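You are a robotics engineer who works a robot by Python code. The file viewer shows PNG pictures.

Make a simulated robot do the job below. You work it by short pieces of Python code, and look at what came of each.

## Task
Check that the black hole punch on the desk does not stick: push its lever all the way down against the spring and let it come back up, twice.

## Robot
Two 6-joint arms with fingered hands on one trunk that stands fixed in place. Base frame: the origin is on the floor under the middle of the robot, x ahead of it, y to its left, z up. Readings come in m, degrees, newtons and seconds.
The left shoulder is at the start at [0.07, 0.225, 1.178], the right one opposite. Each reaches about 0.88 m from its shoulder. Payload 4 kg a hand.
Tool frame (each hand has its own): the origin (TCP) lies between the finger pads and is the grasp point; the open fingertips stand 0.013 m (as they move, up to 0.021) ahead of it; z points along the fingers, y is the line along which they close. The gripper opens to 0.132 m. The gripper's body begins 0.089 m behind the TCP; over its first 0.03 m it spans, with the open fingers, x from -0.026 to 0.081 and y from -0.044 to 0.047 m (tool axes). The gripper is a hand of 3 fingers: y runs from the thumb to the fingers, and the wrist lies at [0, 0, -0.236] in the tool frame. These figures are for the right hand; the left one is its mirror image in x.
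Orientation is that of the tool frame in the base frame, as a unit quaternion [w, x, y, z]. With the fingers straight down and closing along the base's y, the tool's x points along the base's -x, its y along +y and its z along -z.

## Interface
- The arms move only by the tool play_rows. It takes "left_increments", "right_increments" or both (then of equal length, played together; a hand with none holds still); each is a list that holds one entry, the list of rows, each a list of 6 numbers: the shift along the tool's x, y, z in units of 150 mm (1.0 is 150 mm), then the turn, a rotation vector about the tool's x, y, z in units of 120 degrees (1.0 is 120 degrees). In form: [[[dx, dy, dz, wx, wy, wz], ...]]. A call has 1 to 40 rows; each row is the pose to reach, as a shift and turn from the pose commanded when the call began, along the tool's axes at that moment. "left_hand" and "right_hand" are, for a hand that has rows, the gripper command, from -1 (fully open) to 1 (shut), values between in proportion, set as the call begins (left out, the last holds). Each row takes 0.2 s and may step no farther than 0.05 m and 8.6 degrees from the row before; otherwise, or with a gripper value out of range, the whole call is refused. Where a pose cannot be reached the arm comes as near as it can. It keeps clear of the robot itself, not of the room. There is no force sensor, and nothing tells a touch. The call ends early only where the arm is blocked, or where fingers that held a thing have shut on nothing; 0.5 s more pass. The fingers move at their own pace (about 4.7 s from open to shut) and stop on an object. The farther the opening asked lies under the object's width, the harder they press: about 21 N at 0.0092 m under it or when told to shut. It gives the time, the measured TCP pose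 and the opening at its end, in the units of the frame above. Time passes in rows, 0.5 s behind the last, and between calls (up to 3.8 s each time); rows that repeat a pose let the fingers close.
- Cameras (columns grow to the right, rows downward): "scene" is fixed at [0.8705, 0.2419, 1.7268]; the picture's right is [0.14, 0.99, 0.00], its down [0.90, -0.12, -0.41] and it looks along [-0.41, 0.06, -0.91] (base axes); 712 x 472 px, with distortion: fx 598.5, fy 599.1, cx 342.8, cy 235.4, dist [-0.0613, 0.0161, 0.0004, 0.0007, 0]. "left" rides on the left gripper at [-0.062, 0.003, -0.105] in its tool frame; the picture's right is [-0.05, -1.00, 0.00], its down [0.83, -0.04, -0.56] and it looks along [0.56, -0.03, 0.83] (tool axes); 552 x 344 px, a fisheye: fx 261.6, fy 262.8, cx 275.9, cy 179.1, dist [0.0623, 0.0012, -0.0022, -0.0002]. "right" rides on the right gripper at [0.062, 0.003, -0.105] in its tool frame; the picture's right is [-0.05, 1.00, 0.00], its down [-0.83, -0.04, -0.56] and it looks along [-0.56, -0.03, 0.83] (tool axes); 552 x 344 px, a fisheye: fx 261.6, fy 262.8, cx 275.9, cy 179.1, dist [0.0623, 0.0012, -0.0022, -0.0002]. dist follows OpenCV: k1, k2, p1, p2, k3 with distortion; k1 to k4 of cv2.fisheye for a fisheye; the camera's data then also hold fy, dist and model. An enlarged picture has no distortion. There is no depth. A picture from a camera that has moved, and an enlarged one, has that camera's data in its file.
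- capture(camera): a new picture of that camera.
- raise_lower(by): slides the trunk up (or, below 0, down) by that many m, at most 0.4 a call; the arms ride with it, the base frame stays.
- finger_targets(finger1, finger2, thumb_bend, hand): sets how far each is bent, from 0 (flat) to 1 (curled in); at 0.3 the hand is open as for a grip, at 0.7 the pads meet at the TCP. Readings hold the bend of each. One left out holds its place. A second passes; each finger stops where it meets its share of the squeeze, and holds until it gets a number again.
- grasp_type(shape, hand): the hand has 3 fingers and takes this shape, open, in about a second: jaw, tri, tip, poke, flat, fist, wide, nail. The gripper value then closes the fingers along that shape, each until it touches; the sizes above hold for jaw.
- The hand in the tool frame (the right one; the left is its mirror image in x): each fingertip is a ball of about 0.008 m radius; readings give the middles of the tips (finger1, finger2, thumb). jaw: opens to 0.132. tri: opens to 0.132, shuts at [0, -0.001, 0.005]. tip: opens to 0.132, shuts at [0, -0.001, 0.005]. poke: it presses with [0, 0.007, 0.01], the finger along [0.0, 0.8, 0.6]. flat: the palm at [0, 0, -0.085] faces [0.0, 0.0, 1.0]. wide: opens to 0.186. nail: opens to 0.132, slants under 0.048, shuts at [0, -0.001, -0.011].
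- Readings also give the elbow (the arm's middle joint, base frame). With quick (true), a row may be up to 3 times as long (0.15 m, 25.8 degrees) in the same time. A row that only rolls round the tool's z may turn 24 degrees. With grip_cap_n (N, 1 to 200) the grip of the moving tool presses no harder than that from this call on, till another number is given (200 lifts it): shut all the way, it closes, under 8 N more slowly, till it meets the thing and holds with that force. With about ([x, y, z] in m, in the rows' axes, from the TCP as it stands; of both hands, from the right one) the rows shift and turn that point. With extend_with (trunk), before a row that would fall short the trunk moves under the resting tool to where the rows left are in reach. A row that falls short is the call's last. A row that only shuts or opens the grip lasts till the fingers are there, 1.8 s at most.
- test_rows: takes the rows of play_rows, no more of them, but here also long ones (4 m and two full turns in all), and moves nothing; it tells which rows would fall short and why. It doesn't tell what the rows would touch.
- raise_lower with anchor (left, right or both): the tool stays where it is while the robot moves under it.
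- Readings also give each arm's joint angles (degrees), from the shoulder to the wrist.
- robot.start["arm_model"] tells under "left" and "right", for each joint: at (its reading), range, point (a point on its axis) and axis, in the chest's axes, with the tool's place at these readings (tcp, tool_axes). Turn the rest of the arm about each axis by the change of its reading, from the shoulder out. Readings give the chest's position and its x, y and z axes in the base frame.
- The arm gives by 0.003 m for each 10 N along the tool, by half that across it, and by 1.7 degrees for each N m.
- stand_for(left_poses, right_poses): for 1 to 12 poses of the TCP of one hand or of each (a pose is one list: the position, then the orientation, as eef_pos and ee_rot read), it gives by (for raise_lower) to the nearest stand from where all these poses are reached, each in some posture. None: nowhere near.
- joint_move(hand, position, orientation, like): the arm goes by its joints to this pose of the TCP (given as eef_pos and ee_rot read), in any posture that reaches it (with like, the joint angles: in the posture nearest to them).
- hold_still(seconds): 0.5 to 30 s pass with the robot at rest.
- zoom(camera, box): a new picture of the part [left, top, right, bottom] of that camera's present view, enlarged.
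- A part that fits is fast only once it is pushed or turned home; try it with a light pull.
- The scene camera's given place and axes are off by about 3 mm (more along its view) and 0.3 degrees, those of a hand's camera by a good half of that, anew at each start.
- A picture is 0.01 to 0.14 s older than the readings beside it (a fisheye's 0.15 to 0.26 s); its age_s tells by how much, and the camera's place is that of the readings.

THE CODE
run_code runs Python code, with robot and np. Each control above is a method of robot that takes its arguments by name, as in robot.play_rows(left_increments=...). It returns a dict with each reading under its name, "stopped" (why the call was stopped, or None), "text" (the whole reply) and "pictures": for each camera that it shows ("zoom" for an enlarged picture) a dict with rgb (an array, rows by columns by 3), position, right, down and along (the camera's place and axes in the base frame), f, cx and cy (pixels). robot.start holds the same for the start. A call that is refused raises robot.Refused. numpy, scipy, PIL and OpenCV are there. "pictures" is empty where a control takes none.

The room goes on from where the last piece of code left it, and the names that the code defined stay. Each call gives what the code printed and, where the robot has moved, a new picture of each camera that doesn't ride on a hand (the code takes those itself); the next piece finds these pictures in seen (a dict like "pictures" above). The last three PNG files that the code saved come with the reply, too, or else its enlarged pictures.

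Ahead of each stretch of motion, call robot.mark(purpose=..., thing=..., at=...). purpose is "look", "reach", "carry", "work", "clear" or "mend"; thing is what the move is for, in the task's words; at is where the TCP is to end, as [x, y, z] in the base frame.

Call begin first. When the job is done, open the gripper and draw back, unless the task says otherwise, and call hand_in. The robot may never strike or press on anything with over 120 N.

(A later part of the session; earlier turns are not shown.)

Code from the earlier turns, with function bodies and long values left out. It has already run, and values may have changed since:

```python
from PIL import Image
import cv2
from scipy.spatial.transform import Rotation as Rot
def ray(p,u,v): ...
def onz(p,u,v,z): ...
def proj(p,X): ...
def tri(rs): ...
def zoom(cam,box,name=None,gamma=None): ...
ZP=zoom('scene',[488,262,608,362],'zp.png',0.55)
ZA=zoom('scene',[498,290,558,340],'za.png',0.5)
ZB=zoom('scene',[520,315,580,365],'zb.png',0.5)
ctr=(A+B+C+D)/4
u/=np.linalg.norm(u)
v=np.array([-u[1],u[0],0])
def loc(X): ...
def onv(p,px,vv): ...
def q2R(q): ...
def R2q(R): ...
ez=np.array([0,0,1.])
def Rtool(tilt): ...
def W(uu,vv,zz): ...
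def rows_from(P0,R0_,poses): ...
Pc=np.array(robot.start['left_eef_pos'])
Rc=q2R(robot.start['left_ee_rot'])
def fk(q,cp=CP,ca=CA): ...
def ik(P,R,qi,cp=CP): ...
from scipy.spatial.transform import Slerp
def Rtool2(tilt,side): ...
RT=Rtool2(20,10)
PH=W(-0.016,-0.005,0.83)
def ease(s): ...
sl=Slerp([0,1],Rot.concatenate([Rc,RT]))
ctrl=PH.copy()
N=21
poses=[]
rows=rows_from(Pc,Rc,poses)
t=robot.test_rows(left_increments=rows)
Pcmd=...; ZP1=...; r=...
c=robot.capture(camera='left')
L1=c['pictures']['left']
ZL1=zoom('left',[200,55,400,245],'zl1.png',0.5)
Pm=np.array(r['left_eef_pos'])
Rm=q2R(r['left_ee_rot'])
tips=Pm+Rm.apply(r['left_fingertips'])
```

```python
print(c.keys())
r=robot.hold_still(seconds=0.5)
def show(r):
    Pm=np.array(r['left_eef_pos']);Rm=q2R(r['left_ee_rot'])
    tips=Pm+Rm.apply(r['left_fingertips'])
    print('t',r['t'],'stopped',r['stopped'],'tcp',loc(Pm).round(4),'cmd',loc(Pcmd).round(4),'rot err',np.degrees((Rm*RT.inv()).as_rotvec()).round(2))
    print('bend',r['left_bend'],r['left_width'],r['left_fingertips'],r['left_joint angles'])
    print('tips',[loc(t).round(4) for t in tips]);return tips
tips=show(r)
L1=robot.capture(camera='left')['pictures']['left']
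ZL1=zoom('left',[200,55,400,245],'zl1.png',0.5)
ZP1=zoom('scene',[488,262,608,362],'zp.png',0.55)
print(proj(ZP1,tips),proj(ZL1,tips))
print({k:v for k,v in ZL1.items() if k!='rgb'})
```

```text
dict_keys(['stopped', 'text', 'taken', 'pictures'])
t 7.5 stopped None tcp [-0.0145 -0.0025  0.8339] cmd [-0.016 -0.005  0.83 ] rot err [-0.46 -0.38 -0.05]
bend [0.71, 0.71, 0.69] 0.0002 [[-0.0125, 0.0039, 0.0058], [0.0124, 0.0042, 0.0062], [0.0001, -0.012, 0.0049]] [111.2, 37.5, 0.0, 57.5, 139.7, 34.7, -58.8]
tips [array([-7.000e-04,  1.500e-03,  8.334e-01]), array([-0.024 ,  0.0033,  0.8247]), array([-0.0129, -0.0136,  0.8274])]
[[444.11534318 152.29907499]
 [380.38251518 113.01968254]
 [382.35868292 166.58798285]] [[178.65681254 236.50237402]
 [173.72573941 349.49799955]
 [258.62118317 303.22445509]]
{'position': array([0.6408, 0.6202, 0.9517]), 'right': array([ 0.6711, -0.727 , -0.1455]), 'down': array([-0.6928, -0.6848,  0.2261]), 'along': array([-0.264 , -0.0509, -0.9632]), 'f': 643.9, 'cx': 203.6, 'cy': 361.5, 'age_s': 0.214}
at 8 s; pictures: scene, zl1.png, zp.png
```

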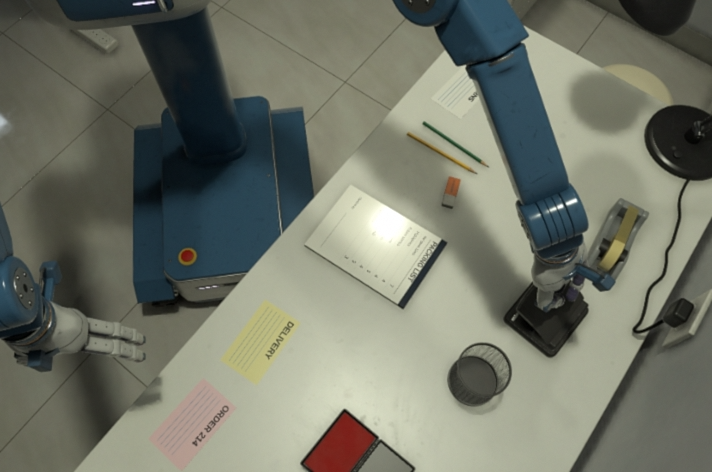

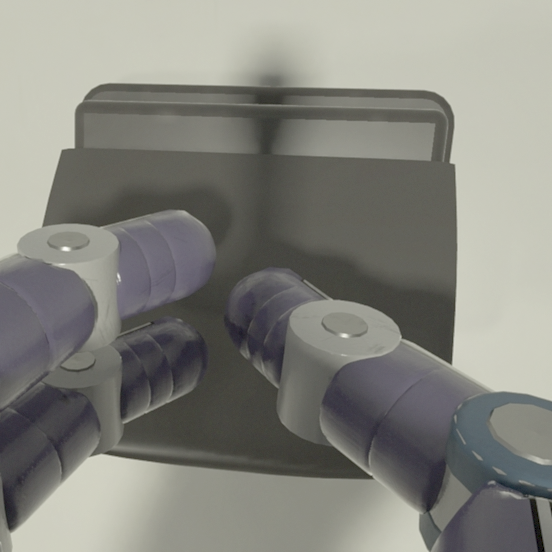

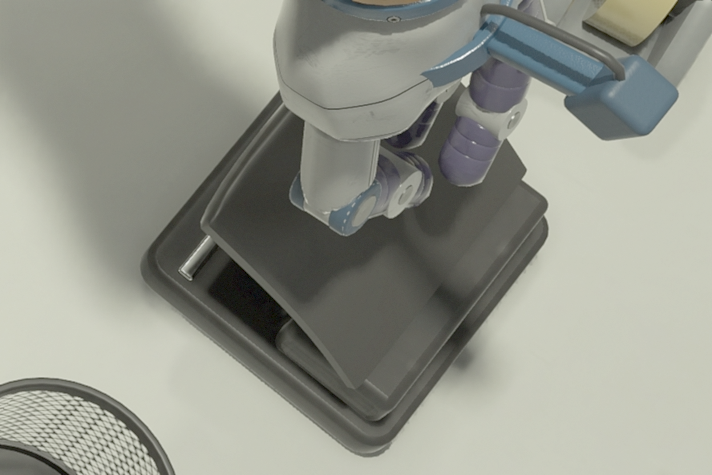

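```python
def shifted(p,dx,dy,f0=None):
    q=dict(p);k=p['f']/ZP['f'];q['cx']=p['cx']+dx*k;q['cy']=p['cy']+dy*k;return q
pairs=[('rear far',(526,170),(62,149)),('rear near',(355,388),(455,165))]
for sh in [(18,11),(22,12),(20,15),(18,17)]:
    Zs=shifted(ZP,*sh);print(sh)
    for nm,a,b in pairs:
        X,e=tri([ray(Zs,*a),ray(ZL1,*b)]);print(nm,loc(X).round(4),e)
for z in [0.755,0.76,0.765,0.77,0.775,0.78]:
    a=onz(ZL1,62,149,z);b=onz(ZL1,455,165,z);print(z,loc(a).round(4),loc(b).round(4),np.linalg.norm(a-b).round(4),np.linalg.norm(onz(ZP,526,170,z)-onz(ZP,355,388,z)).round(4))
for z in [0.725,0.73,0.735,0.74,0.745,0.75]:
    a=onz(ZL1,78,112,z);b=onz(ZL1,454,125,z);print(z,loc(a).round(4),loc(b).round(4),np.linalg.norm(a-b).round(4), loc(onz(ZL1,270,86,z)).round(4))
ZL2=zoom('left',[205,60,295,130],'zl2.png',0.5)
ZL3=zoom('left',[305,60,395,130],'zl3.png',0.5)
ZQ=zoom('scene',[545,275,595,315],'zq.png',0.55);print(proj(ZQ,tips),ZQ['f']/ZP['f'])
```

```text
(18, 11)
rear far [0.0202 0.0466 0.7716] [0.0017, 0.0017]
rear near [ 0.0201 -0.0592  0.7685] [0.0017, 0.0017]
(22, 12)
rear far [0.0199 0.0485 0.7668] [0.0011, 0.0011]
rear near [ 0.0196 -0.0594  0.7674] [0.0011, 0.0011]
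(20, 15)
rear far [0.0191 0.0451 0.7759] [0.001, 0.001]
rear near [ 0.0193 -0.0589  0.7695] [0.0011, 0.0011]
(18, 17)
rear far [0.0186 0.0425 0.783 ] [0.001, 0.001]
rear near [ 0.0193 -0.0586  0.7712] [0.0011, 0.0011]
0.755 [0.0197 0.0529 0.755 ] [ 0.0193 -0.062   0.755 ] 0.1149 0.1087
0.76 [0.0193 0.0511 0.76  ] [ 0.019  -0.0609  0.76  ] 0.112 0.1081
0.765 [0.0189 0.0492 0.765 ] [ 0.0186 -0.0598  0.765 ] 0.1091 0.1076
0.77 [0.0186 0.0473 0.77  ] [ 0.0182 -0.0588  0.77  ] 0.1061 0.107
0.775 [0.0182 0.0455 0.775 ] [ 0.0179 -0.0577  0.775 ] 0.1032 0.1065
0.78 [0.0178 0.0436 0.78  ] [ 0.0175 -0.0567  0.78  ] 0.1003 0.1059
0.725 [0.0343 0.0583 0.725 ] [ 0.0337 -0.0664  0.725 ] 0.1247 [ 0.044 -0.007  0.725]
0.73 [0.0336 0.0565 0.73  ] [ 0.0331 -0.0654  0.73  ] 0.1219 [ 0.0432 -0.0073  0.73  ]
0.735 [0.033  0.0548 0.735 ] [ 0.0324 -0.0644  0.735 ] 0.1192 [ 0.0423 -0.0076  0.735 ]
0.74 [0.0323 0.0531 0.74  ] [ 0.0318 -0.0634  0.74  ] 0.1164 [ 0.0415 -0.0079  0.74  ]
0.745 [0.0317 0.0513 0.745 ] [ 0.0312 -0.0623  0.745 ] 0.1137 [ 0.0406 -0.0082  0.745 ]
0.75 [0.031  0.0496 0.75  ] [ 0.0305 -0.0613  0.75  ] 0.1109 [ 0.0397 -0.0085  0.75  ]
[[318.64027747 227.84962677]
 [159.23881149 129.60837597]
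 [164.18138259 263.58745503]] 2.501088857948663
at 8 s; pictures: zl2.png, zl3.png, zq.png
```

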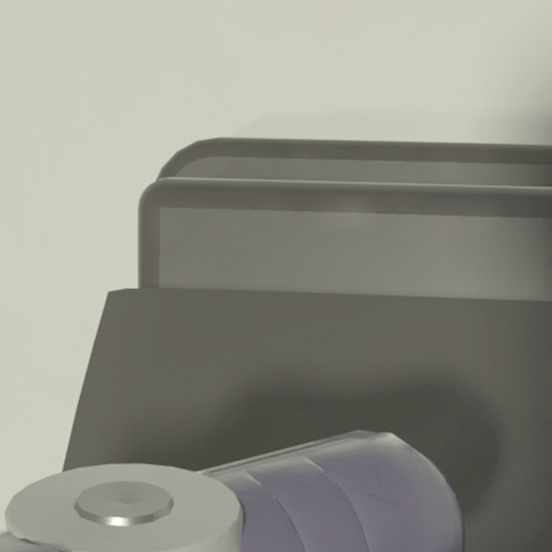

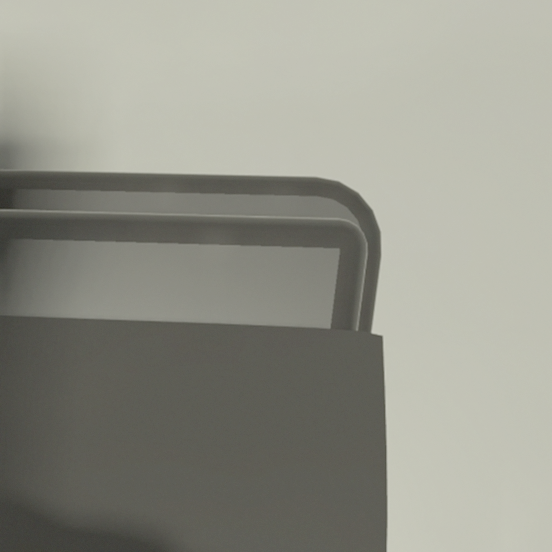

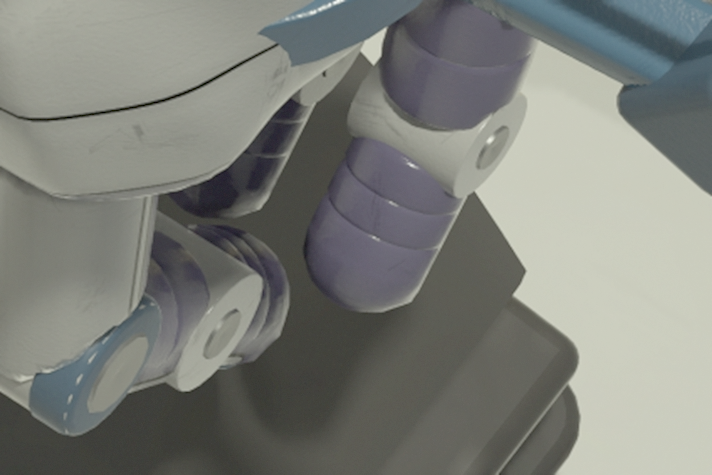

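```python
print('front edge',loc(onz(ZL1,250,472,0.797)))
H=np.array([0.015,0.757]); T0=np.array([-0.0407,0.8032]); OFF=np.array([-0.009,-0.0075]); VV=-0.008
def arc(th):
    a=np.radians(th);d=T0-H
    t=H+np.array([d[0]*np.cos(a)-d[1]*np.sin(a), d[0]*np.sin(a)+d[1]*np.cos(a)])-OFF
    return W(t[0],VV,t[1])
def along(pts,N):
    pts=np.array(pts);d=np.r_[0,np.cumsum(np.linalg.norm(np.diff(pts,axis=0),axis=1))]
    return [np.array([np.interp(ease(i/N)*d[-1],d,pts[:,k]) for k in range(3)]) for i in range(1,N+1)]
def go(pts,N,**kw):
    global Pcmd
    ps=along([Pcmd]+list(pts),N)
    r=robot.play_rows(left_increments=rows_from(Pcmd,RT,[(p,RT) for p in ps]),**kw)
    Pcmd=ps[-1].copy();show(r)
    if r['stopped']: print(r['text'])
    return r
robot.mark(purpose='work',thing='lever of the black hole punch',at=[float(x) for x in arc(30)])
r=go([arc(t) for t in np.linspace(0,30,16)],15)
ZL4=zoom('left',[170,10,430,270],'zl1.png',0.5)
ZP2=zoom('scene',[488,262,608,362],'zp.png',0.55)
ZA2=zoom('scene',[498,290,573,360],'za.png',0.5)
```

```text
front edge [-0.06093023 -0.01263055  0.797     ]
t 11.0 stopped None tcp [-0.0457 -0.0081  0.796 ] cmd [-0.0473 -0.008   0.7767] rot err [-0.06 -0.7  -0.29]
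bend [0.73, 0.73, 0.73] 0.0002 [[-0.0123, 0.0004, 0.0044], [0.0117, 0.0021, 0.0006], [0.0004, -0.0016, 0.0012]] [109.6, 37.0, 0.0, 64.3, 131.6, 28.2, -48.5]
tips [array([-0.0326, -0.0078,  0.7963]), array([-0.0564, -0.0052,  0.7918]), array([-0.0457, -0.0095,  0.7945])]
at 11 s; pictures: scene, zl1.png, zp.png, za.png
```

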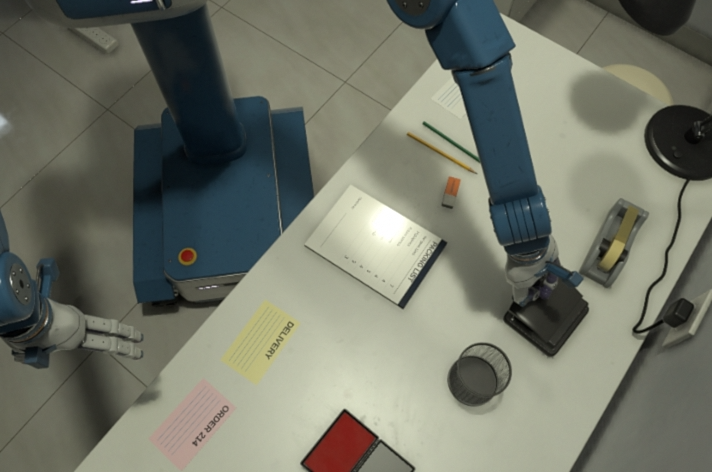

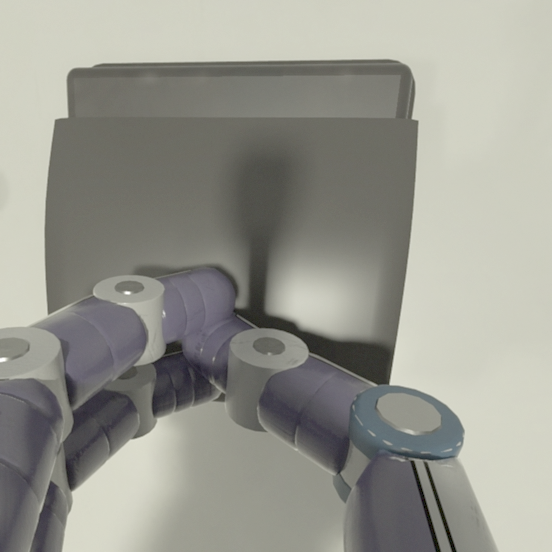

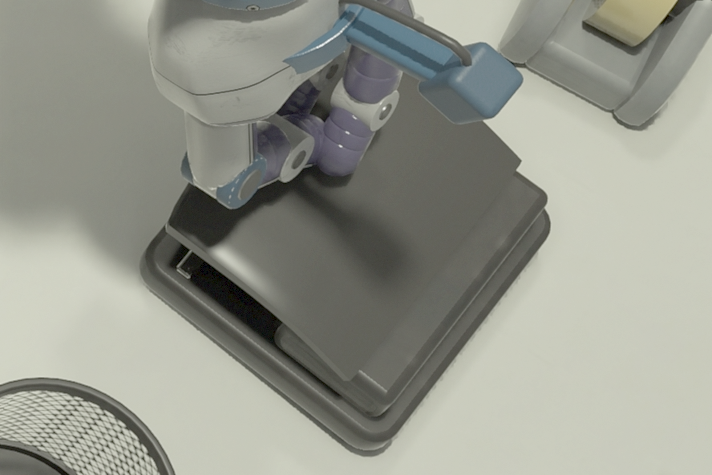

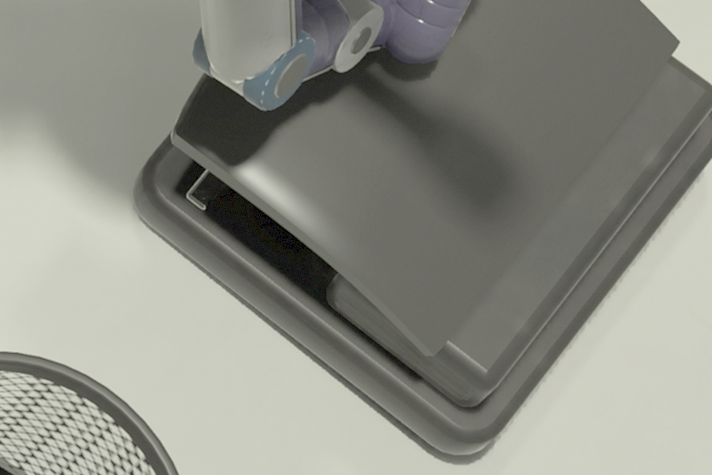

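```python
print(r['text'])
ZA3=zoom('scene',[498,290,558,340],'za.png',0.5)
ZB3=zoom('scene',[520,315,580,365],'zb.png',0.5)
ZC3=zoom('scene',[530,260,600,320],'zc.png',0.5)
print(onv(ZA,(243,195),-0.055),onv(ZB,(330,276),-0.055))
print(onv(ZA2,(172,137),-0.055),onv(ZA2,(428,355),-0.055))
for z in [0.765,0.77,0.775,0.78]:
    a=onz(ZL4,55,119,z);b=onz(ZL4,418,121,z);print(z,loc(a).round(4),loc(b).round(4),np.linalg.norm(a-b).round(4))
print({k:v for k,v in ZL4.items() if k!='rgb'})
```

```text
t: 11.0
left_eef_pos: [0.5942, 0.5969, 0.796]
left_ee_rot: [0.139, -0.32, 0.927, 0.137]
left_width: 0.0002
left_shape: jaw
left_bend: [0.73, 0.73, 0.73]
left_fingertips: [[-0.0123, 0.0004, 0.0044], [0.0117, 0.0021, 0.0006], [0.0004, -0.0016, 0.0012]]
left_joint angles: [109.6, 37.0, 0.0, 64.3, 131.6, 28.2, -48.5]
left_elbow: [0.3228, 0.4196, 1.2347]
right_eef_pos: [0.6393, -0.0855, 0.9399]
right_ee_rot: [0.002, 0.006, 1.0, -0.004]
right_width: 0.1319
right_shape: jaw
right_bend: [0.3, 0.3, 0.3]
right_fingertips: [[0.0122, 0.0737, 0.005], [-0.0121, 0.074, 0.0057], [-0.0001, -0.0753, 0.0042]]
right_joint angles: [125.1, -17.5, 0.0, 66.5, 11.0, -57.0, -80.7]
right_elbow: [0.3363, -0.1269, 1.331]
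left joints allow a turn about the tool's z of: [120.0, -220.0]
trunk travel left (down, up): [-0.711, 0.129]
chest position: [0.0181, -0.0021, 1.1771]
chest axes: [[0.9999, 0.0, -0.0148], [0.0, 1.0, 0.0025], [0.0148, -0.0025, 0.9999]]
[-0.04429944 -0.055       0.78782085] [ 0.02869548 -0.055       0.75873877]
[-0.05367751 -0.055       0.76881363] [ 0.02532524 -0.055       0.76126572]
0.765 [0.0163 0.0519 0.765 ] [ 0.0163 -0.061   0.765 ] 0.1129
0.77 [0.0148 0.0493 0.77  ] [ 0.0148 -0.0599  0.77  ] 0.1092
0.775 [0.0133 0.0468 0.775 ] [ 0.0134 -0.0587  0.775 ] 0.1055
0.78 [0.0119 0.0442 0.78  ] [ 0.0119 -0.0575  0.78  ] 0.1017
{'position': array([0.6191, 0.5951, 0.9164]), 'right': array([ 0.6718, -0.7264, -0.145 ]), 'down': array([-0.6947, -0.6858,  0.2168]), 'along': array([-0.2569, -0.045 , -0.9654]), 'f': 449.2, 'cx': 216.1, 'cy': 370.0, 'age_s': 0.197}
at 11 s; pictures: za.png, zb.png, zc.png
```

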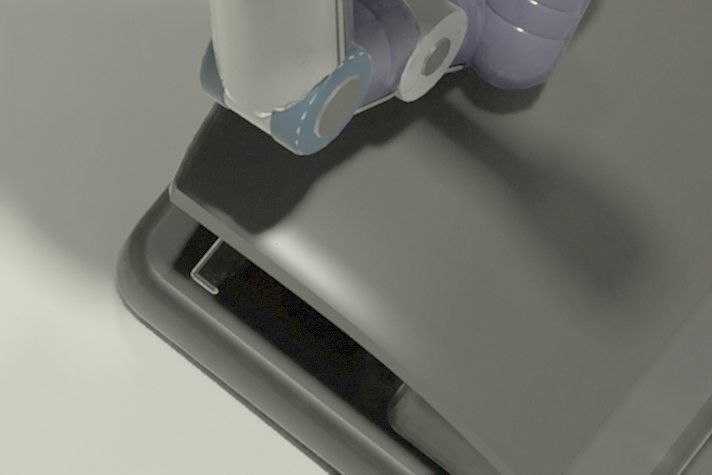

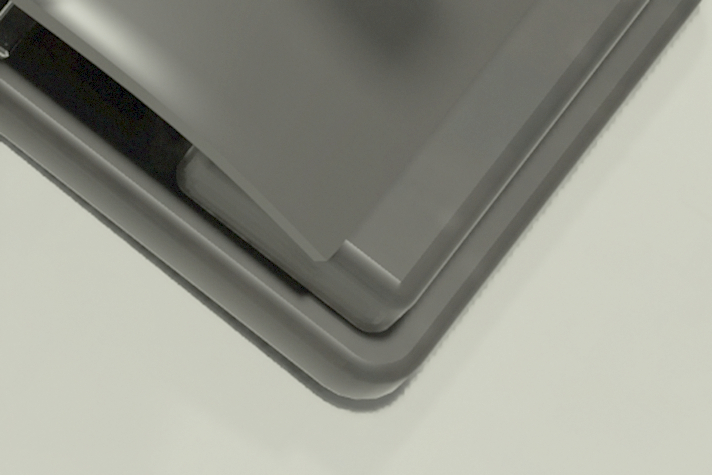

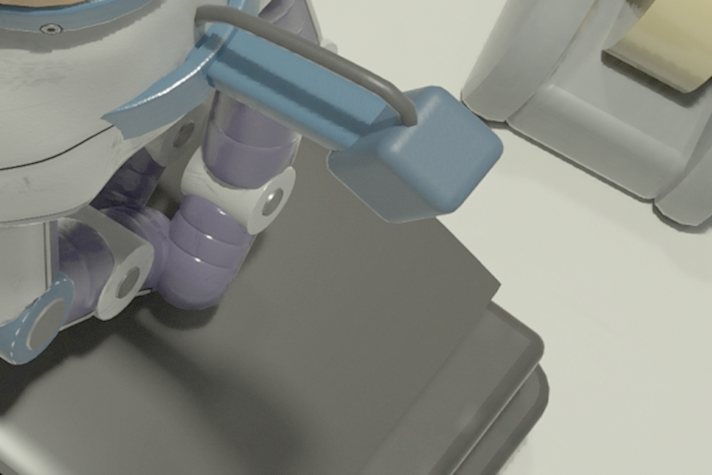

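```python
P1=Pcmd.copy()
P2=Pcmd+0.007*u-0.004*ez
robot.mark(purpose='work',thing='lever of the black hole punch',at=[float(x) for x in P2])
r=go([P2],4)
print(r['chest position'],r['chest axes'])
ZA4=zoom('scene',[498,290,558,340],'za.png',0.5)
ZB4=zoom('scene',[520,315,580,365],'zb.png',0.5)
ZL5=zoom('left',[170,10,430,270],'zl1.png',0.5)
def track(p,q,px,h=22,s=90):
    a=cv2.cvtColor(p['rgb'],cv2.COLOR_RGB2GRAY).astype(np.float32)**0.5;b=cv2.cvtColor(q['rgb'],cv2.COLOR_RGB2GRAY).astype(np.float32)**0.5
    x,y=px;T=a[y-h:y+h+1,x-h:x+h+1];x0=max(0,x-h-s);y0=max(0,y-h-s)
    M=cv2.matchTemplate(b[y0:y+h+s+1,x0:x+h+s+1],T,cv2.TM_CCOEFF_NORMED);_,m,_,l=cv2.minMaxLoc(M)
    return (x0+l[0]+h,y0+l[1]+h),round(m,2)
for nm,p,q,px in [('lever front',ZA3,ZA4,(172,192)),('guide',ZA3,ZA4,(203,281)),('base front',ZA3,ZA4,(122,285)),('lever rear',ZB3,ZB4,(320,260)),('block rear',ZB3,ZB4,(373,330))]:
    n,m=track(p,q,px,s=30);print(nm,px,n,m,onv(p,px,-0.055).round(4),onv(q,n,-0.055).round(4))
```

```text
t 12.5 stopped None tcp [-0.0433 -0.0064  0.7949] cmd [-0.0403 -0.008   0.7727] rot err [-0.4  -0.47 -0.17]
bend [0.73, 0.74, 0.74] 0.0002 [[-0.0119, 0.0007, 0.0034], [0.0113, 0.001, -0.0012], [0.0004, -0.0016, 0.0012]] [107.8, 36.6, 0.0, 61.5, 136.4, 29.1, -52.7]
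tips [array([-0.031 , -0.0058,  0.7959]), array([-0.0543, -0.0049,  0.7923]), array([-0.0433, -0.0077,  0.7934])]
[0.0168, -0.0045, 1.1784] [[0.9999, 0.0, -0.0131], [0.0, 1.0, 0.0037], [0.0131, -0.0037, 0.9999]]
lever front (172, 192) (175, 194) 0.78 [-0.0536 -0.055   0.7692] [-0.053  -0.055   0.7693]
guide (203, 281) (206, 285) 0.96 [-0.0395 -0.055   0.7458] [-0.0386 -0.055   0.7452]
base front (122, 285) (123, 288) 1.0 [-0.0495 -0.055   0.7198] [-0.049  -0.055   0.7189]
lever rear (320, 260) (323, 272) 0.98 [ 0.0255 -0.055   0.7616] [ 0.0274 -0.055   0.7582]
block rear (373, 330) (371, 340) 0.94 [ 0.0405 -0.055   0.7516] [ 0.0417 -0.055   0.7474]
at 13 s; pictures: scene, za.png, zb.png, zl1.png
```

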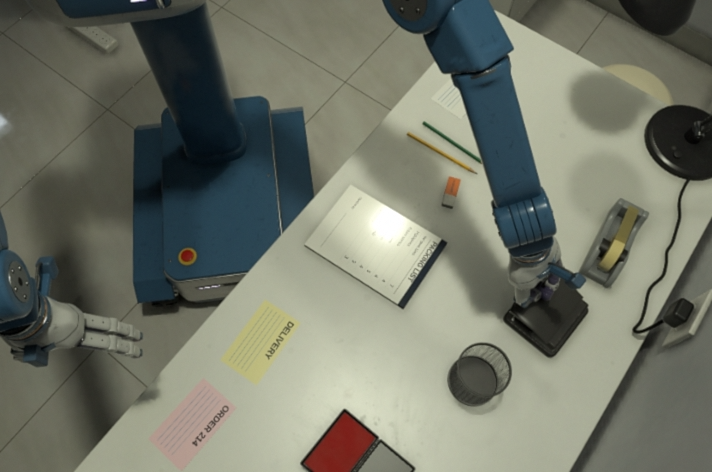

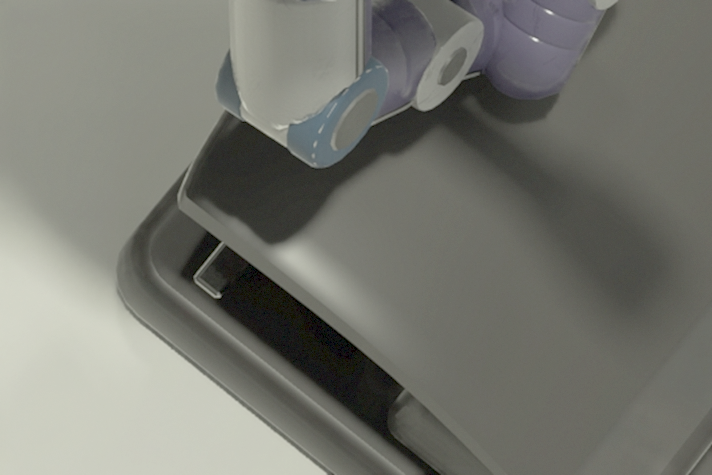

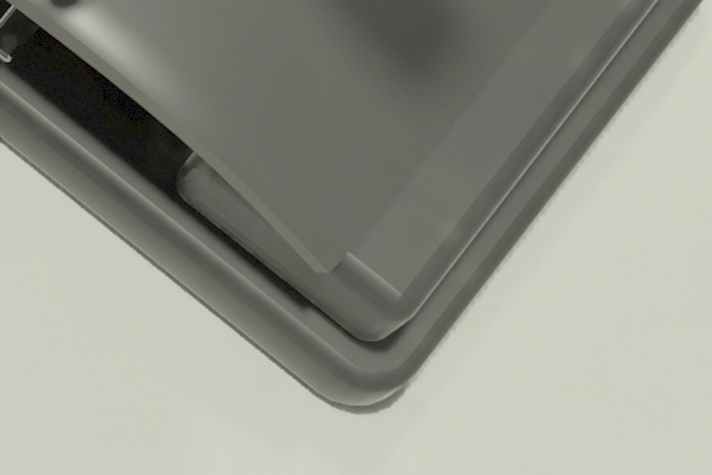

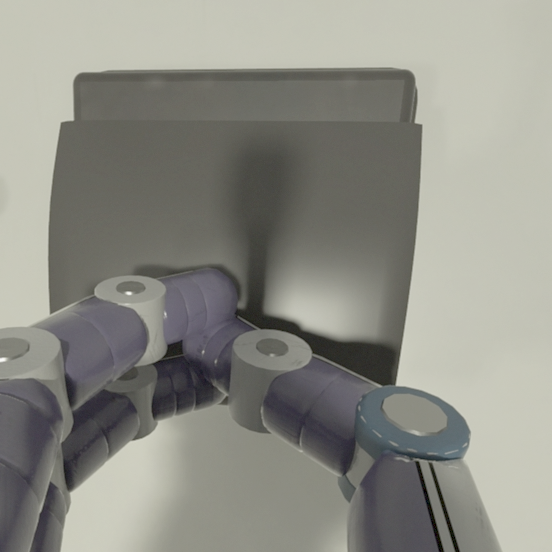

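```python
from scipy.ndimage import map_coordinates, gaussian_filter
def rect(p,ur=(-0.06,0.06),zr=(0.70,0.81),du=0.0001,dz=0.0002):
    U,Z=np.meshgrid(np.arange(*ur,du),np.arange(zr[1],zr[0],-dz))
    X=ctr[None,:]+U.reshape(-1,1)*u-0.055*v;X[:,2]=Z.ravel()
    px=proj(p,X);g=p['rgb'].astype(float).mean(2)
    return map_coordinates(g,[px[:,1],px[:,0]],order=1,cval=np.nan).reshape(U.shape)
import warnings;warnings.filterwarnings('ignore')
def both(a,b): return np.nan_to_num(np.nanmean([rect(a),rect(b)],0))
I=[both(ZA,ZB),both(ZA3,ZB3),both(ZA4,ZB4)]
Image.fromarray(np.vstack([(255*np.clip(i/120,0,1)**0.6).astype(np.uint8)[60:520] for i in I])).save('rect.png')
```

```text
at 13 s; pictures: rect.png
```

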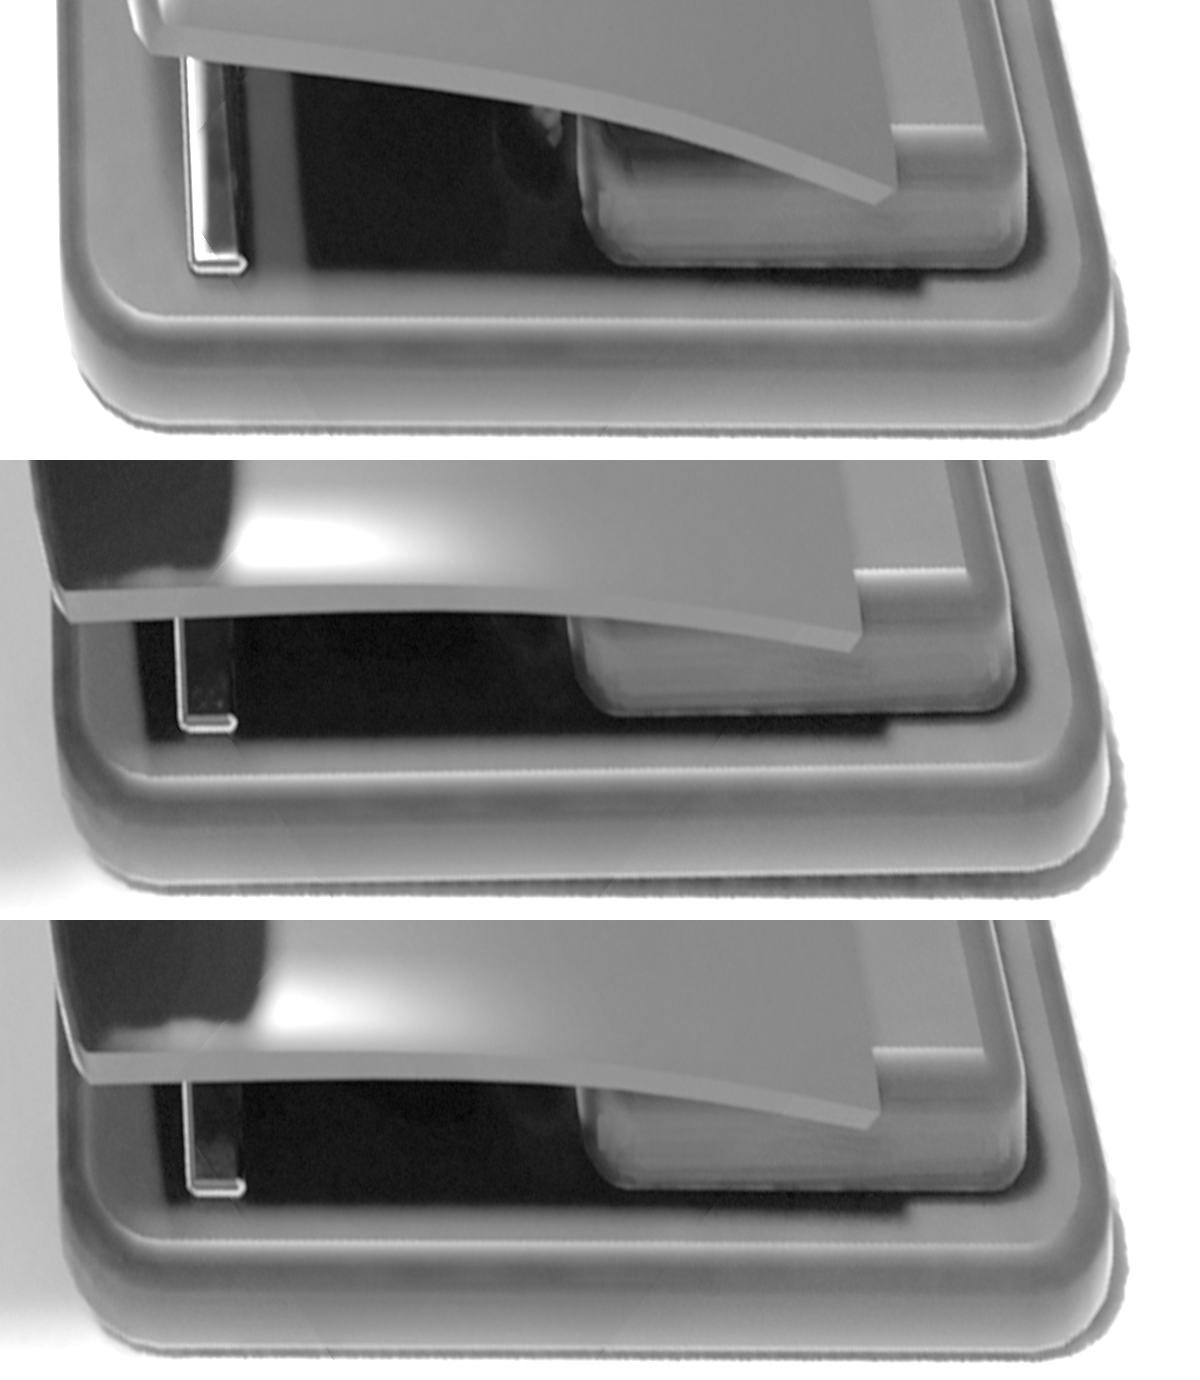

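```python
def edge(img,xs,yf,sign,w=10):
    g=np.gradient(gaussian_filter(img,(1.5,4)),axis=0)*sign;out=[]
    for x in xs:
        y=int(yf(x))+60;seg=g[y-w:y+w+1,x];k=int(np.clip(seg.argmax(),1,2*w-1))
        d=0.5*(seg[k-1]-seg[k+1])/(seg[k-1]-2*seg[k]+seg[k+1]);out.append((x*0.1,(y-w+k+d)*0.2))
    return np.array(out)
def ang(e): return np.degrees(np.arctan(np.polyfit(e[:,0],e[:,1],1)[0]))
def lin(a,b): return lambda x:a[1]+(b[1]-a[1])*(x-a[0])/(b[0]-a[0])
def measure(img,x0,l0,l1,b0,b1):
    xs=[x for x in range(x0+15,x0+440,4) if not 160<x<260]
    le=edge(img,xs,lin(l0,l1),-1,12);be=edge(img,range(200,1000,5),lin(b0,b1),1,6)
    return round(ang(le),2),round(ang(be),2),round(ang(le)-ang(be),2)
print(measure(I[0],152,(152,52),(570,108),(150,315),(1030,320)))
print(measure(I[1],72,(72,160),(500,150),(150,315),(1030,301)))
print(measure(I[2],91,(91,164),(520,161),(150,318),(1030,323)))
```

```text
(np.float64(16.16), np.float64(0.63), np.float64(15.52))
(np.float64(-3.22), np.float64(-1.81), np.float64(-1.41))
(np.float64(-0.81), np.float64(0.53), np.float64(-1.34))
at 13 s; pictures: none, as the robot has not moved
```

```python
P3=Pcmd-0.0005*u-0.005*ez
robot.mark(purpose='work',thing='lever of the black hole punch',at=[float(x) for x in P3])
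r=go([P3],3)
print(r['chest position'],r['chest axes'])
def side():
    return both(zoom('scene',[498,290,558,340]),zoom('scene',[520,315,580,365]))
def sv(ims): Image.fromarray(np.vstack([(255*np.clip(i/120,0,1)**0.6).astype(np.uint8)[60:520] for i in ims])).save('rect.png')
I.append(side());sv(I[2:])
ZL6=zoom('left',[170,10,430,270],'zl1.png',0.5)
print(measure(I[3],91,(91,164),(520,161),(150,318),(1030,323)))
```

```text
t 13.3 stopped None tcp [-0.0433 -0.0066  0.7949] cmd [-0.0408 -0.008   0.7677] rot err [-0.37 -0.58 -0.19]
bend [0.73, 0.74, 0.74] 0.0002 [[-0.0116, 0.001, 0.0032], [0.0113, 0.001, -0.0012], [-0.0005, -0.0008, 0.0009]] [107.4, 36.5, 0.0, 61.1, 137.0, 28.9, -53.2]
tips [array([-0.0313, -0.0058,  0.7961]), array([-0.0543, -0.0052,  0.7923]), array([-0.0425, -0.0073,  0.7941])]
[0.0141, -0.0052, 1.178] [[0.9999, 0.0, -0.012], [0.0001, 1.0, 0.0049], [0.012, -0.0049, 0.9999]]
(np.float64(-0.92), np.float64(0.45), np.float64(-1.37))
at 13 s; pictures: scene, rect.png, zl1.png
```

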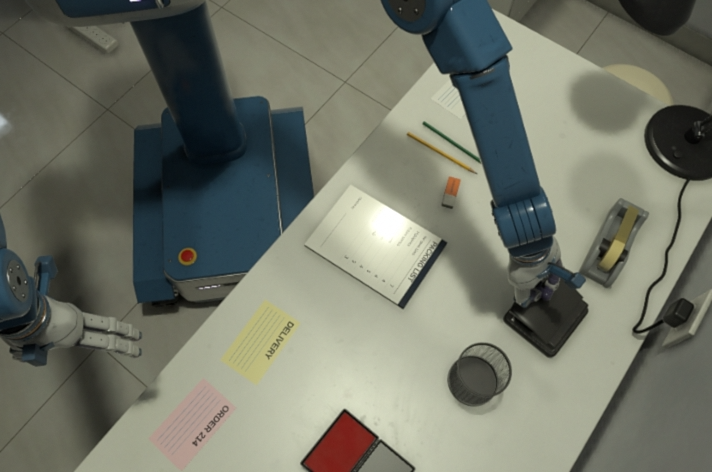

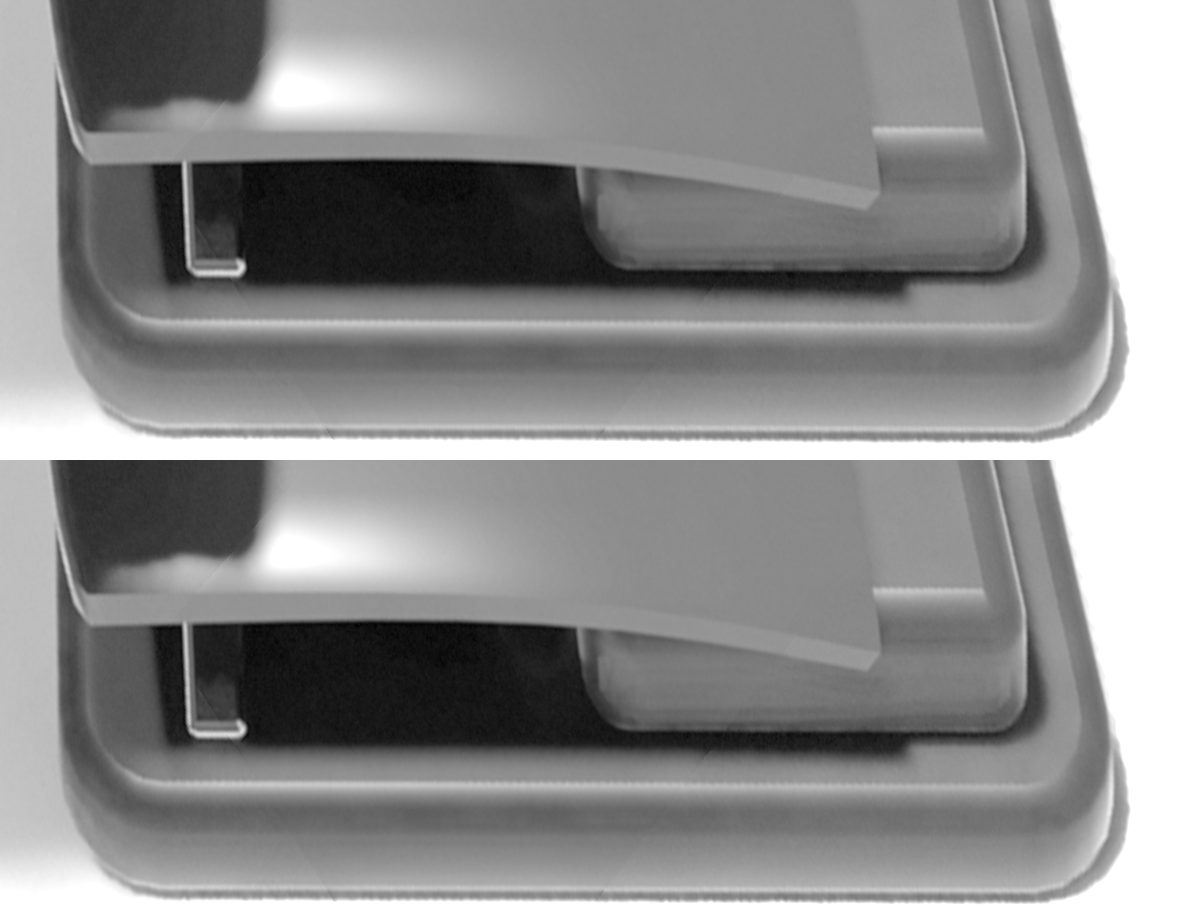

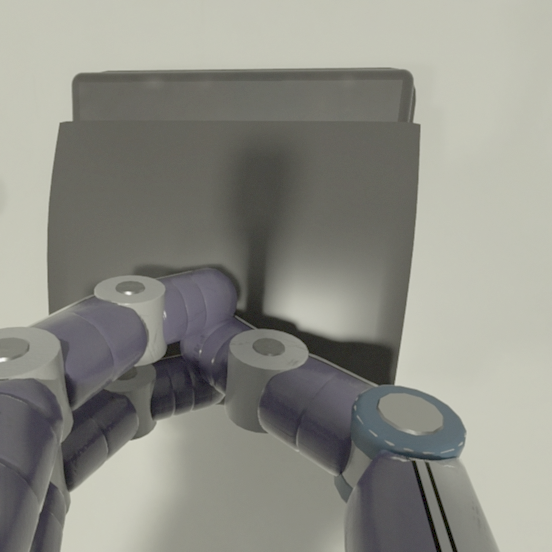

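```python
PU=W(-0.028,-0.008,0.833)
robot.mark(purpose='work',thing='lever of the black hole punch',at=[float(x) for x in PU])
r=go([W(-0.0415,-0.008,0.783),W(-0.040,-0.008,0.797),W(-0.036,-0.008,0.812),PU],10)
I.append(side());sv([I[0],I[4]])
ZL7=zoom('left',[170,10,430,270],'zl1.png',0.5)
print(measure(I[4],152,(152,52),(570,108),(150,315),(1030,320)))
```

```text
t 15.7 stopped None tcp [-0.0277 -0.0059  0.8383] cmd [-0.028 -0.008  0.833] rot err [-0.55 -0.56  0.13]
bend [0.72, 0.72, 0.71] 0.0002 [[-0.0115, 0.0035, 0.004], [0.0122, 0.0027, 0.004], [-0.0006, -0.0054, 0.0016]] [114.5, 38.1, 0.0, 62.7, 134.3, 33.8, -53.8]
tips [array([-0.0155, -0.0025,  0.839 ]), array([-0.0378, -0.002 ,  0.8309]), array([-0.0265, -0.011 ,  0.8362])]
(np.float64(15.93), np.float64(-0.15), np.float64(16.08))
at 16 s; pictures: scene, rect.png, zl1.png
```

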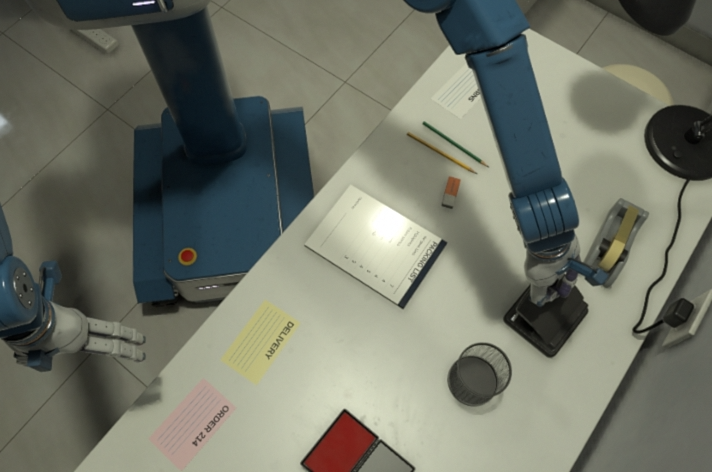

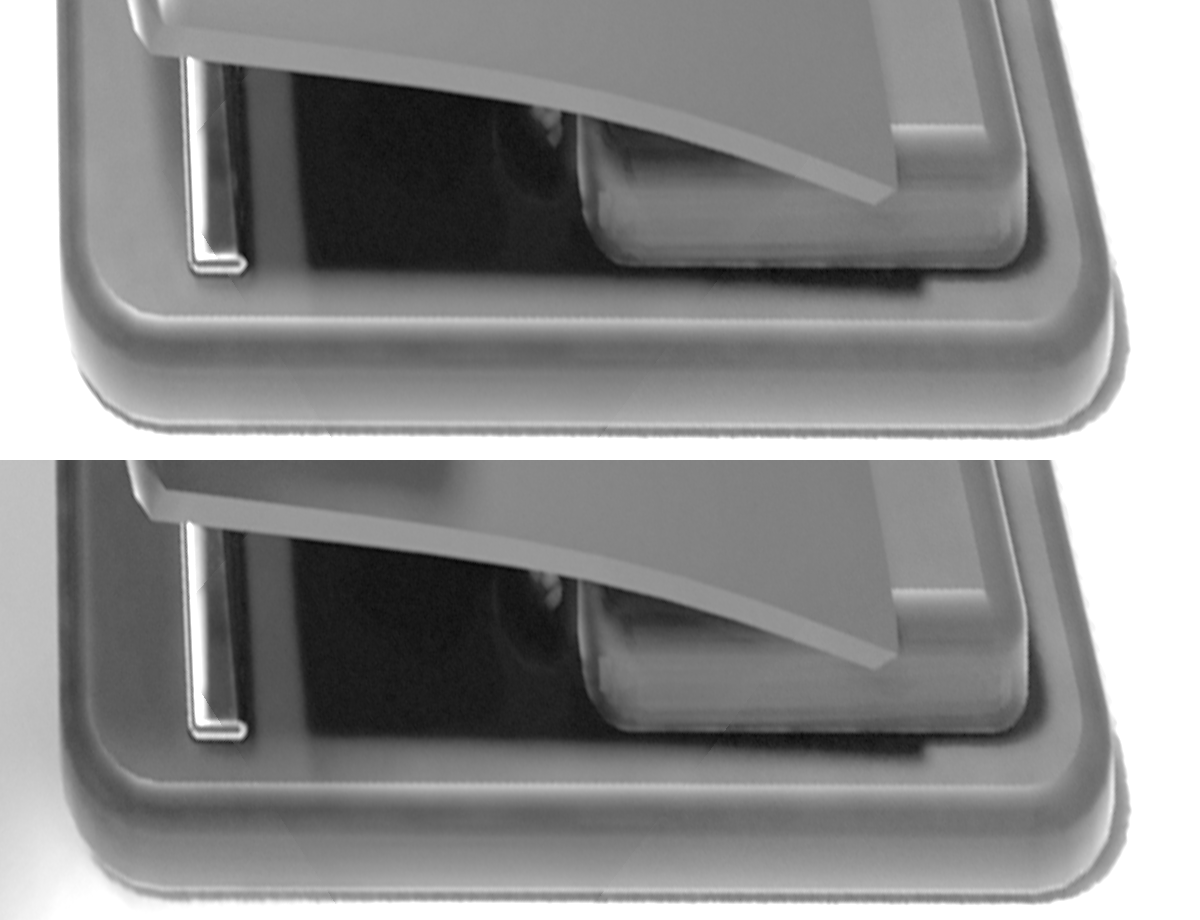

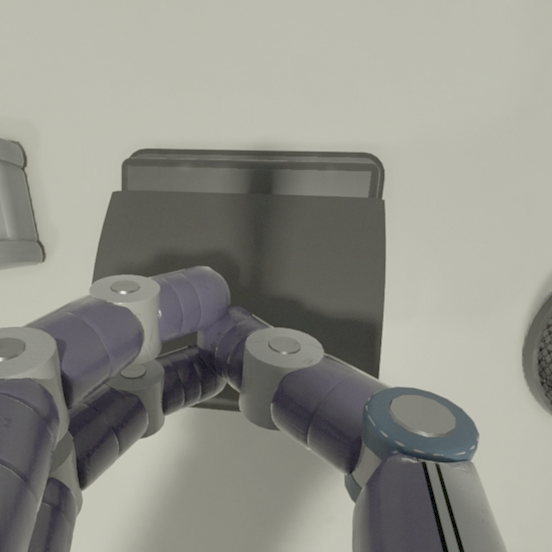

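```python
PD=W(-0.0395,-0.008,0.774)
robot.mark(purpose='work',thing='lever of the black hole punch',at=[float(x) for x in PD])
r=go([W(-0.030,-0.008,0.816),W(-0.035,-0.008,0.801),W(-0.039,-0.008,0.787),PD],12)
print(r['chest position'],r['chest axes'])
I.append(side());sv([I[3],I[5]])
ZL8=zoom('left',[170,10,430,270],'zl1.png',0.5)
print(measure(I[4],152,(152,58),(570,114),(150,321),(1030,325)))
print(measure(I[5],91,(91,167),(520,164),(150,321),(1030,325)))
```

```text
t 18.3 stopped None tcp [-0.0365 -0.0077  0.7984] cmd [-0.0395 -0.008   0.774 ] rot err [ 0.2  -0.72 -0.39]
bend [0.72, 0.72, 0.71] 0.0002 [[-0.0114, 0.0029, 0.0051], [0.012, 0.0046, 0.0026], [-0.0006, -0.0054, 0.0016]] [107.6, 36.4, 0.0, 60.7, 136.1, 29.1, -52.5]
tips [array([-0.024 , -0.0047,  0.7982]), array([-0.0467, -0.002 ,  0.7926]), array([-0.0353, -0.0128,  0.7962])]
[0.0167, -0.0036, 1.1775] [[0.9999, 0.0, -0.014], [0.0, 1.0, 0.0035], [0.014, -0.0035, 0.9999]]
(np.float64(15.93), np.float64(0.42), np.float64(15.51))
(np.float64(-1.08), np.float64(0.28), np.float64(-1.35))
at 18 s; pictures: scene, rect.png, zl1.png
```

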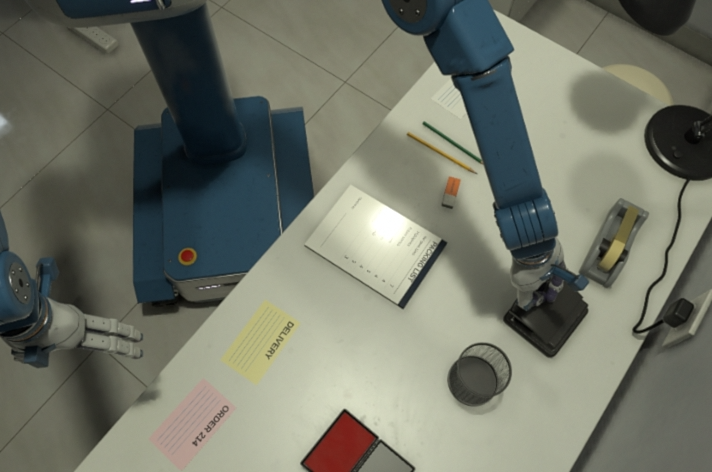

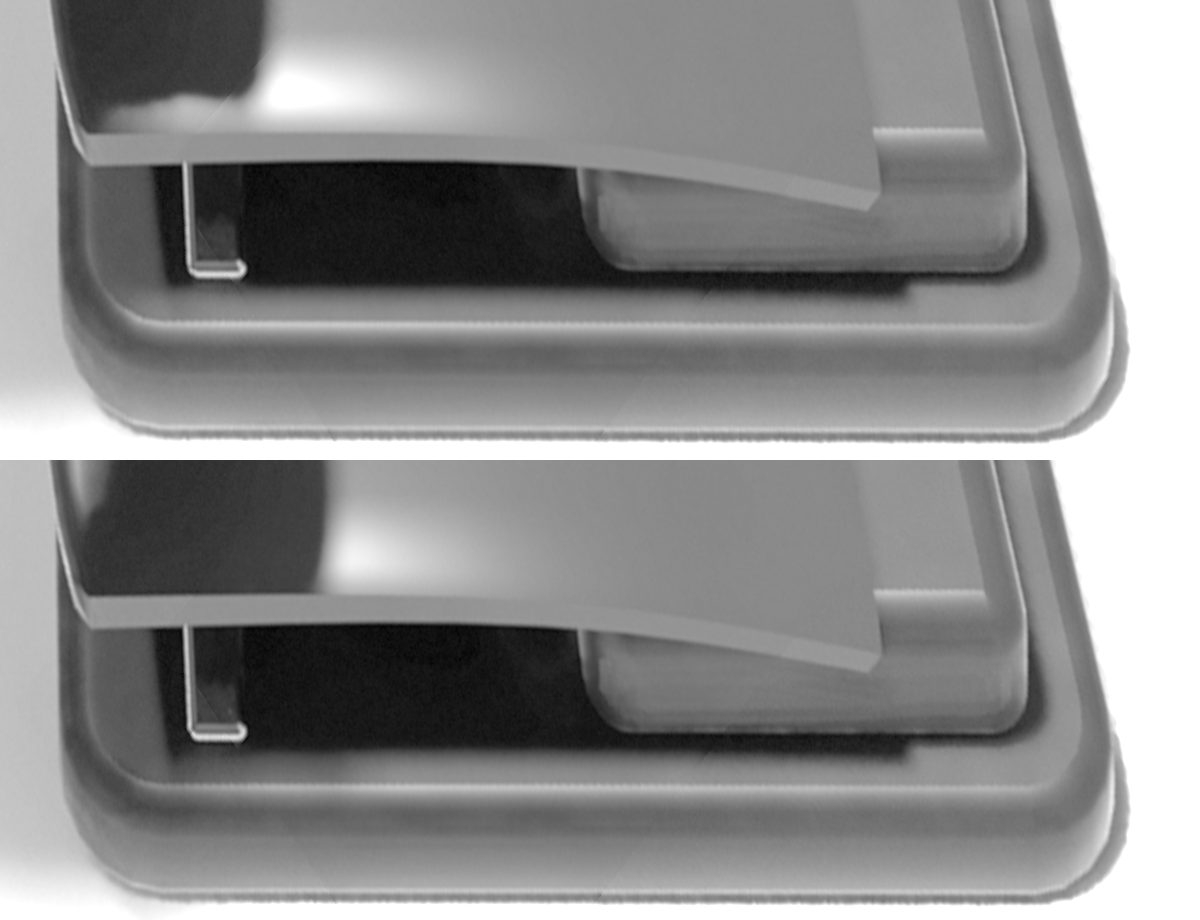

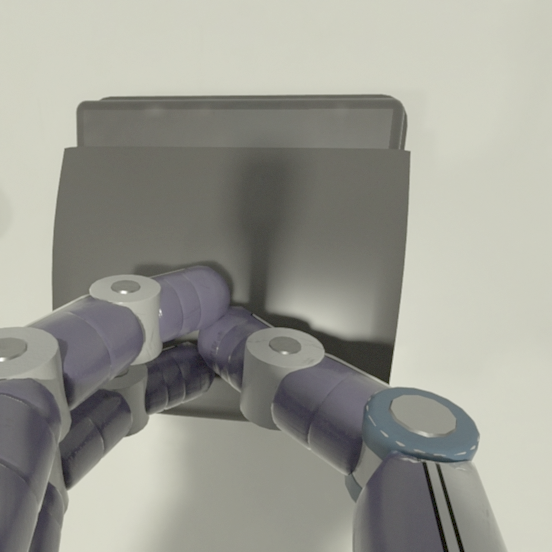

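```python
PU=W(-0.028,-0.008,0.833)
robot.mark(purpose='work',thing='lever of the black hole punch',at=[float(x) for x in PU])
r=go([W(-0.039,-0.008,0.787),W(-0.035,-0.008,0.801),W(-0.030,-0.008,0.816),PU],9)
PE=W(-0.13,-0.015,0.92);c1=W(-0.035,-0.008,0.90)
pts=[(1-s)**2*PU+2*s*(1-s)*c1+s*s*PE for s in np.linspace(0.05,1,20)]
t=robot.test_rows(left_increments=rows_from(Pcmd,RT,[(p,RT) for p in along([Pcmd]+pts,16)]));print(t['text'])
if not r['stopped'] and 'every row is in reach' in t['text']:
    robot.mark(purpose='clear',thing='black hole punch',at=[float(x) for x in PE])
    r=go(pts,16,left_hand=-1)
I.append(side());sv([I[0],I[6]])
print(measure(I[6],152,(152,58),(570,114),(150,321),(1030,325)))
ZE=zoom('scene',[488,262,608,362],'zp.png',0.55)
```

```text
t 20.5 stopped None tcp [-0.0285 -0.006   0.8359] cmd [-0.028 -0.008  0.833] rot err [-0.59 -0.45  0.15]
bend [0.72, 0.72, 0.71] 0.0002 [[-0.0125, 0.0023, 0.0048], [0.0122, 0.0027, 0.0044], [0.0004, -0.0074, 0.0035]] [114.4, 38.1, 0.0, 62.9, 134.0, 33.5, -53.4]
tips [array([-0.0151, -0.0036,  0.836 ]), array([-0.0385, -0.002 ,  0.8281]), array([-0.0277, -0.0127,  0.8313])]
every row is in reach
left fingertips at the last pose, as now bent (base frame): [[0.541, 0.549, 0.922], [0.522, 0.536, 0.914], [0.537, 0.535, 0.918]]
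t 24.2 stopped None tcp [-0.1296 -0.0128  0.9229] cmd [-0.13  -0.015  0.92 ] rot err [-0.18 -0.57  0.2 ]
bend [0.3, 0.3, 0.3] 0.132 [[-0.0119, 0.074, 0.0056], [0.0121, 0.0739, 0.0049], [-0.0001, -0.0742, 0.0038]] [146.4, 49.5, 0.0, 98.2, 95.9, 47.0, -23.5]
tips [array([-0.1168,  0.0604,  0.934 ]), array([-0.1395,  0.0615,  0.9264]), array([-0.1278, -0.0854,  0.9072])]
(np.float64(15.76), np.float64(0.25), np.float64(15.51))
at 24 s; pictures: scene, rect.png, zp.png
```

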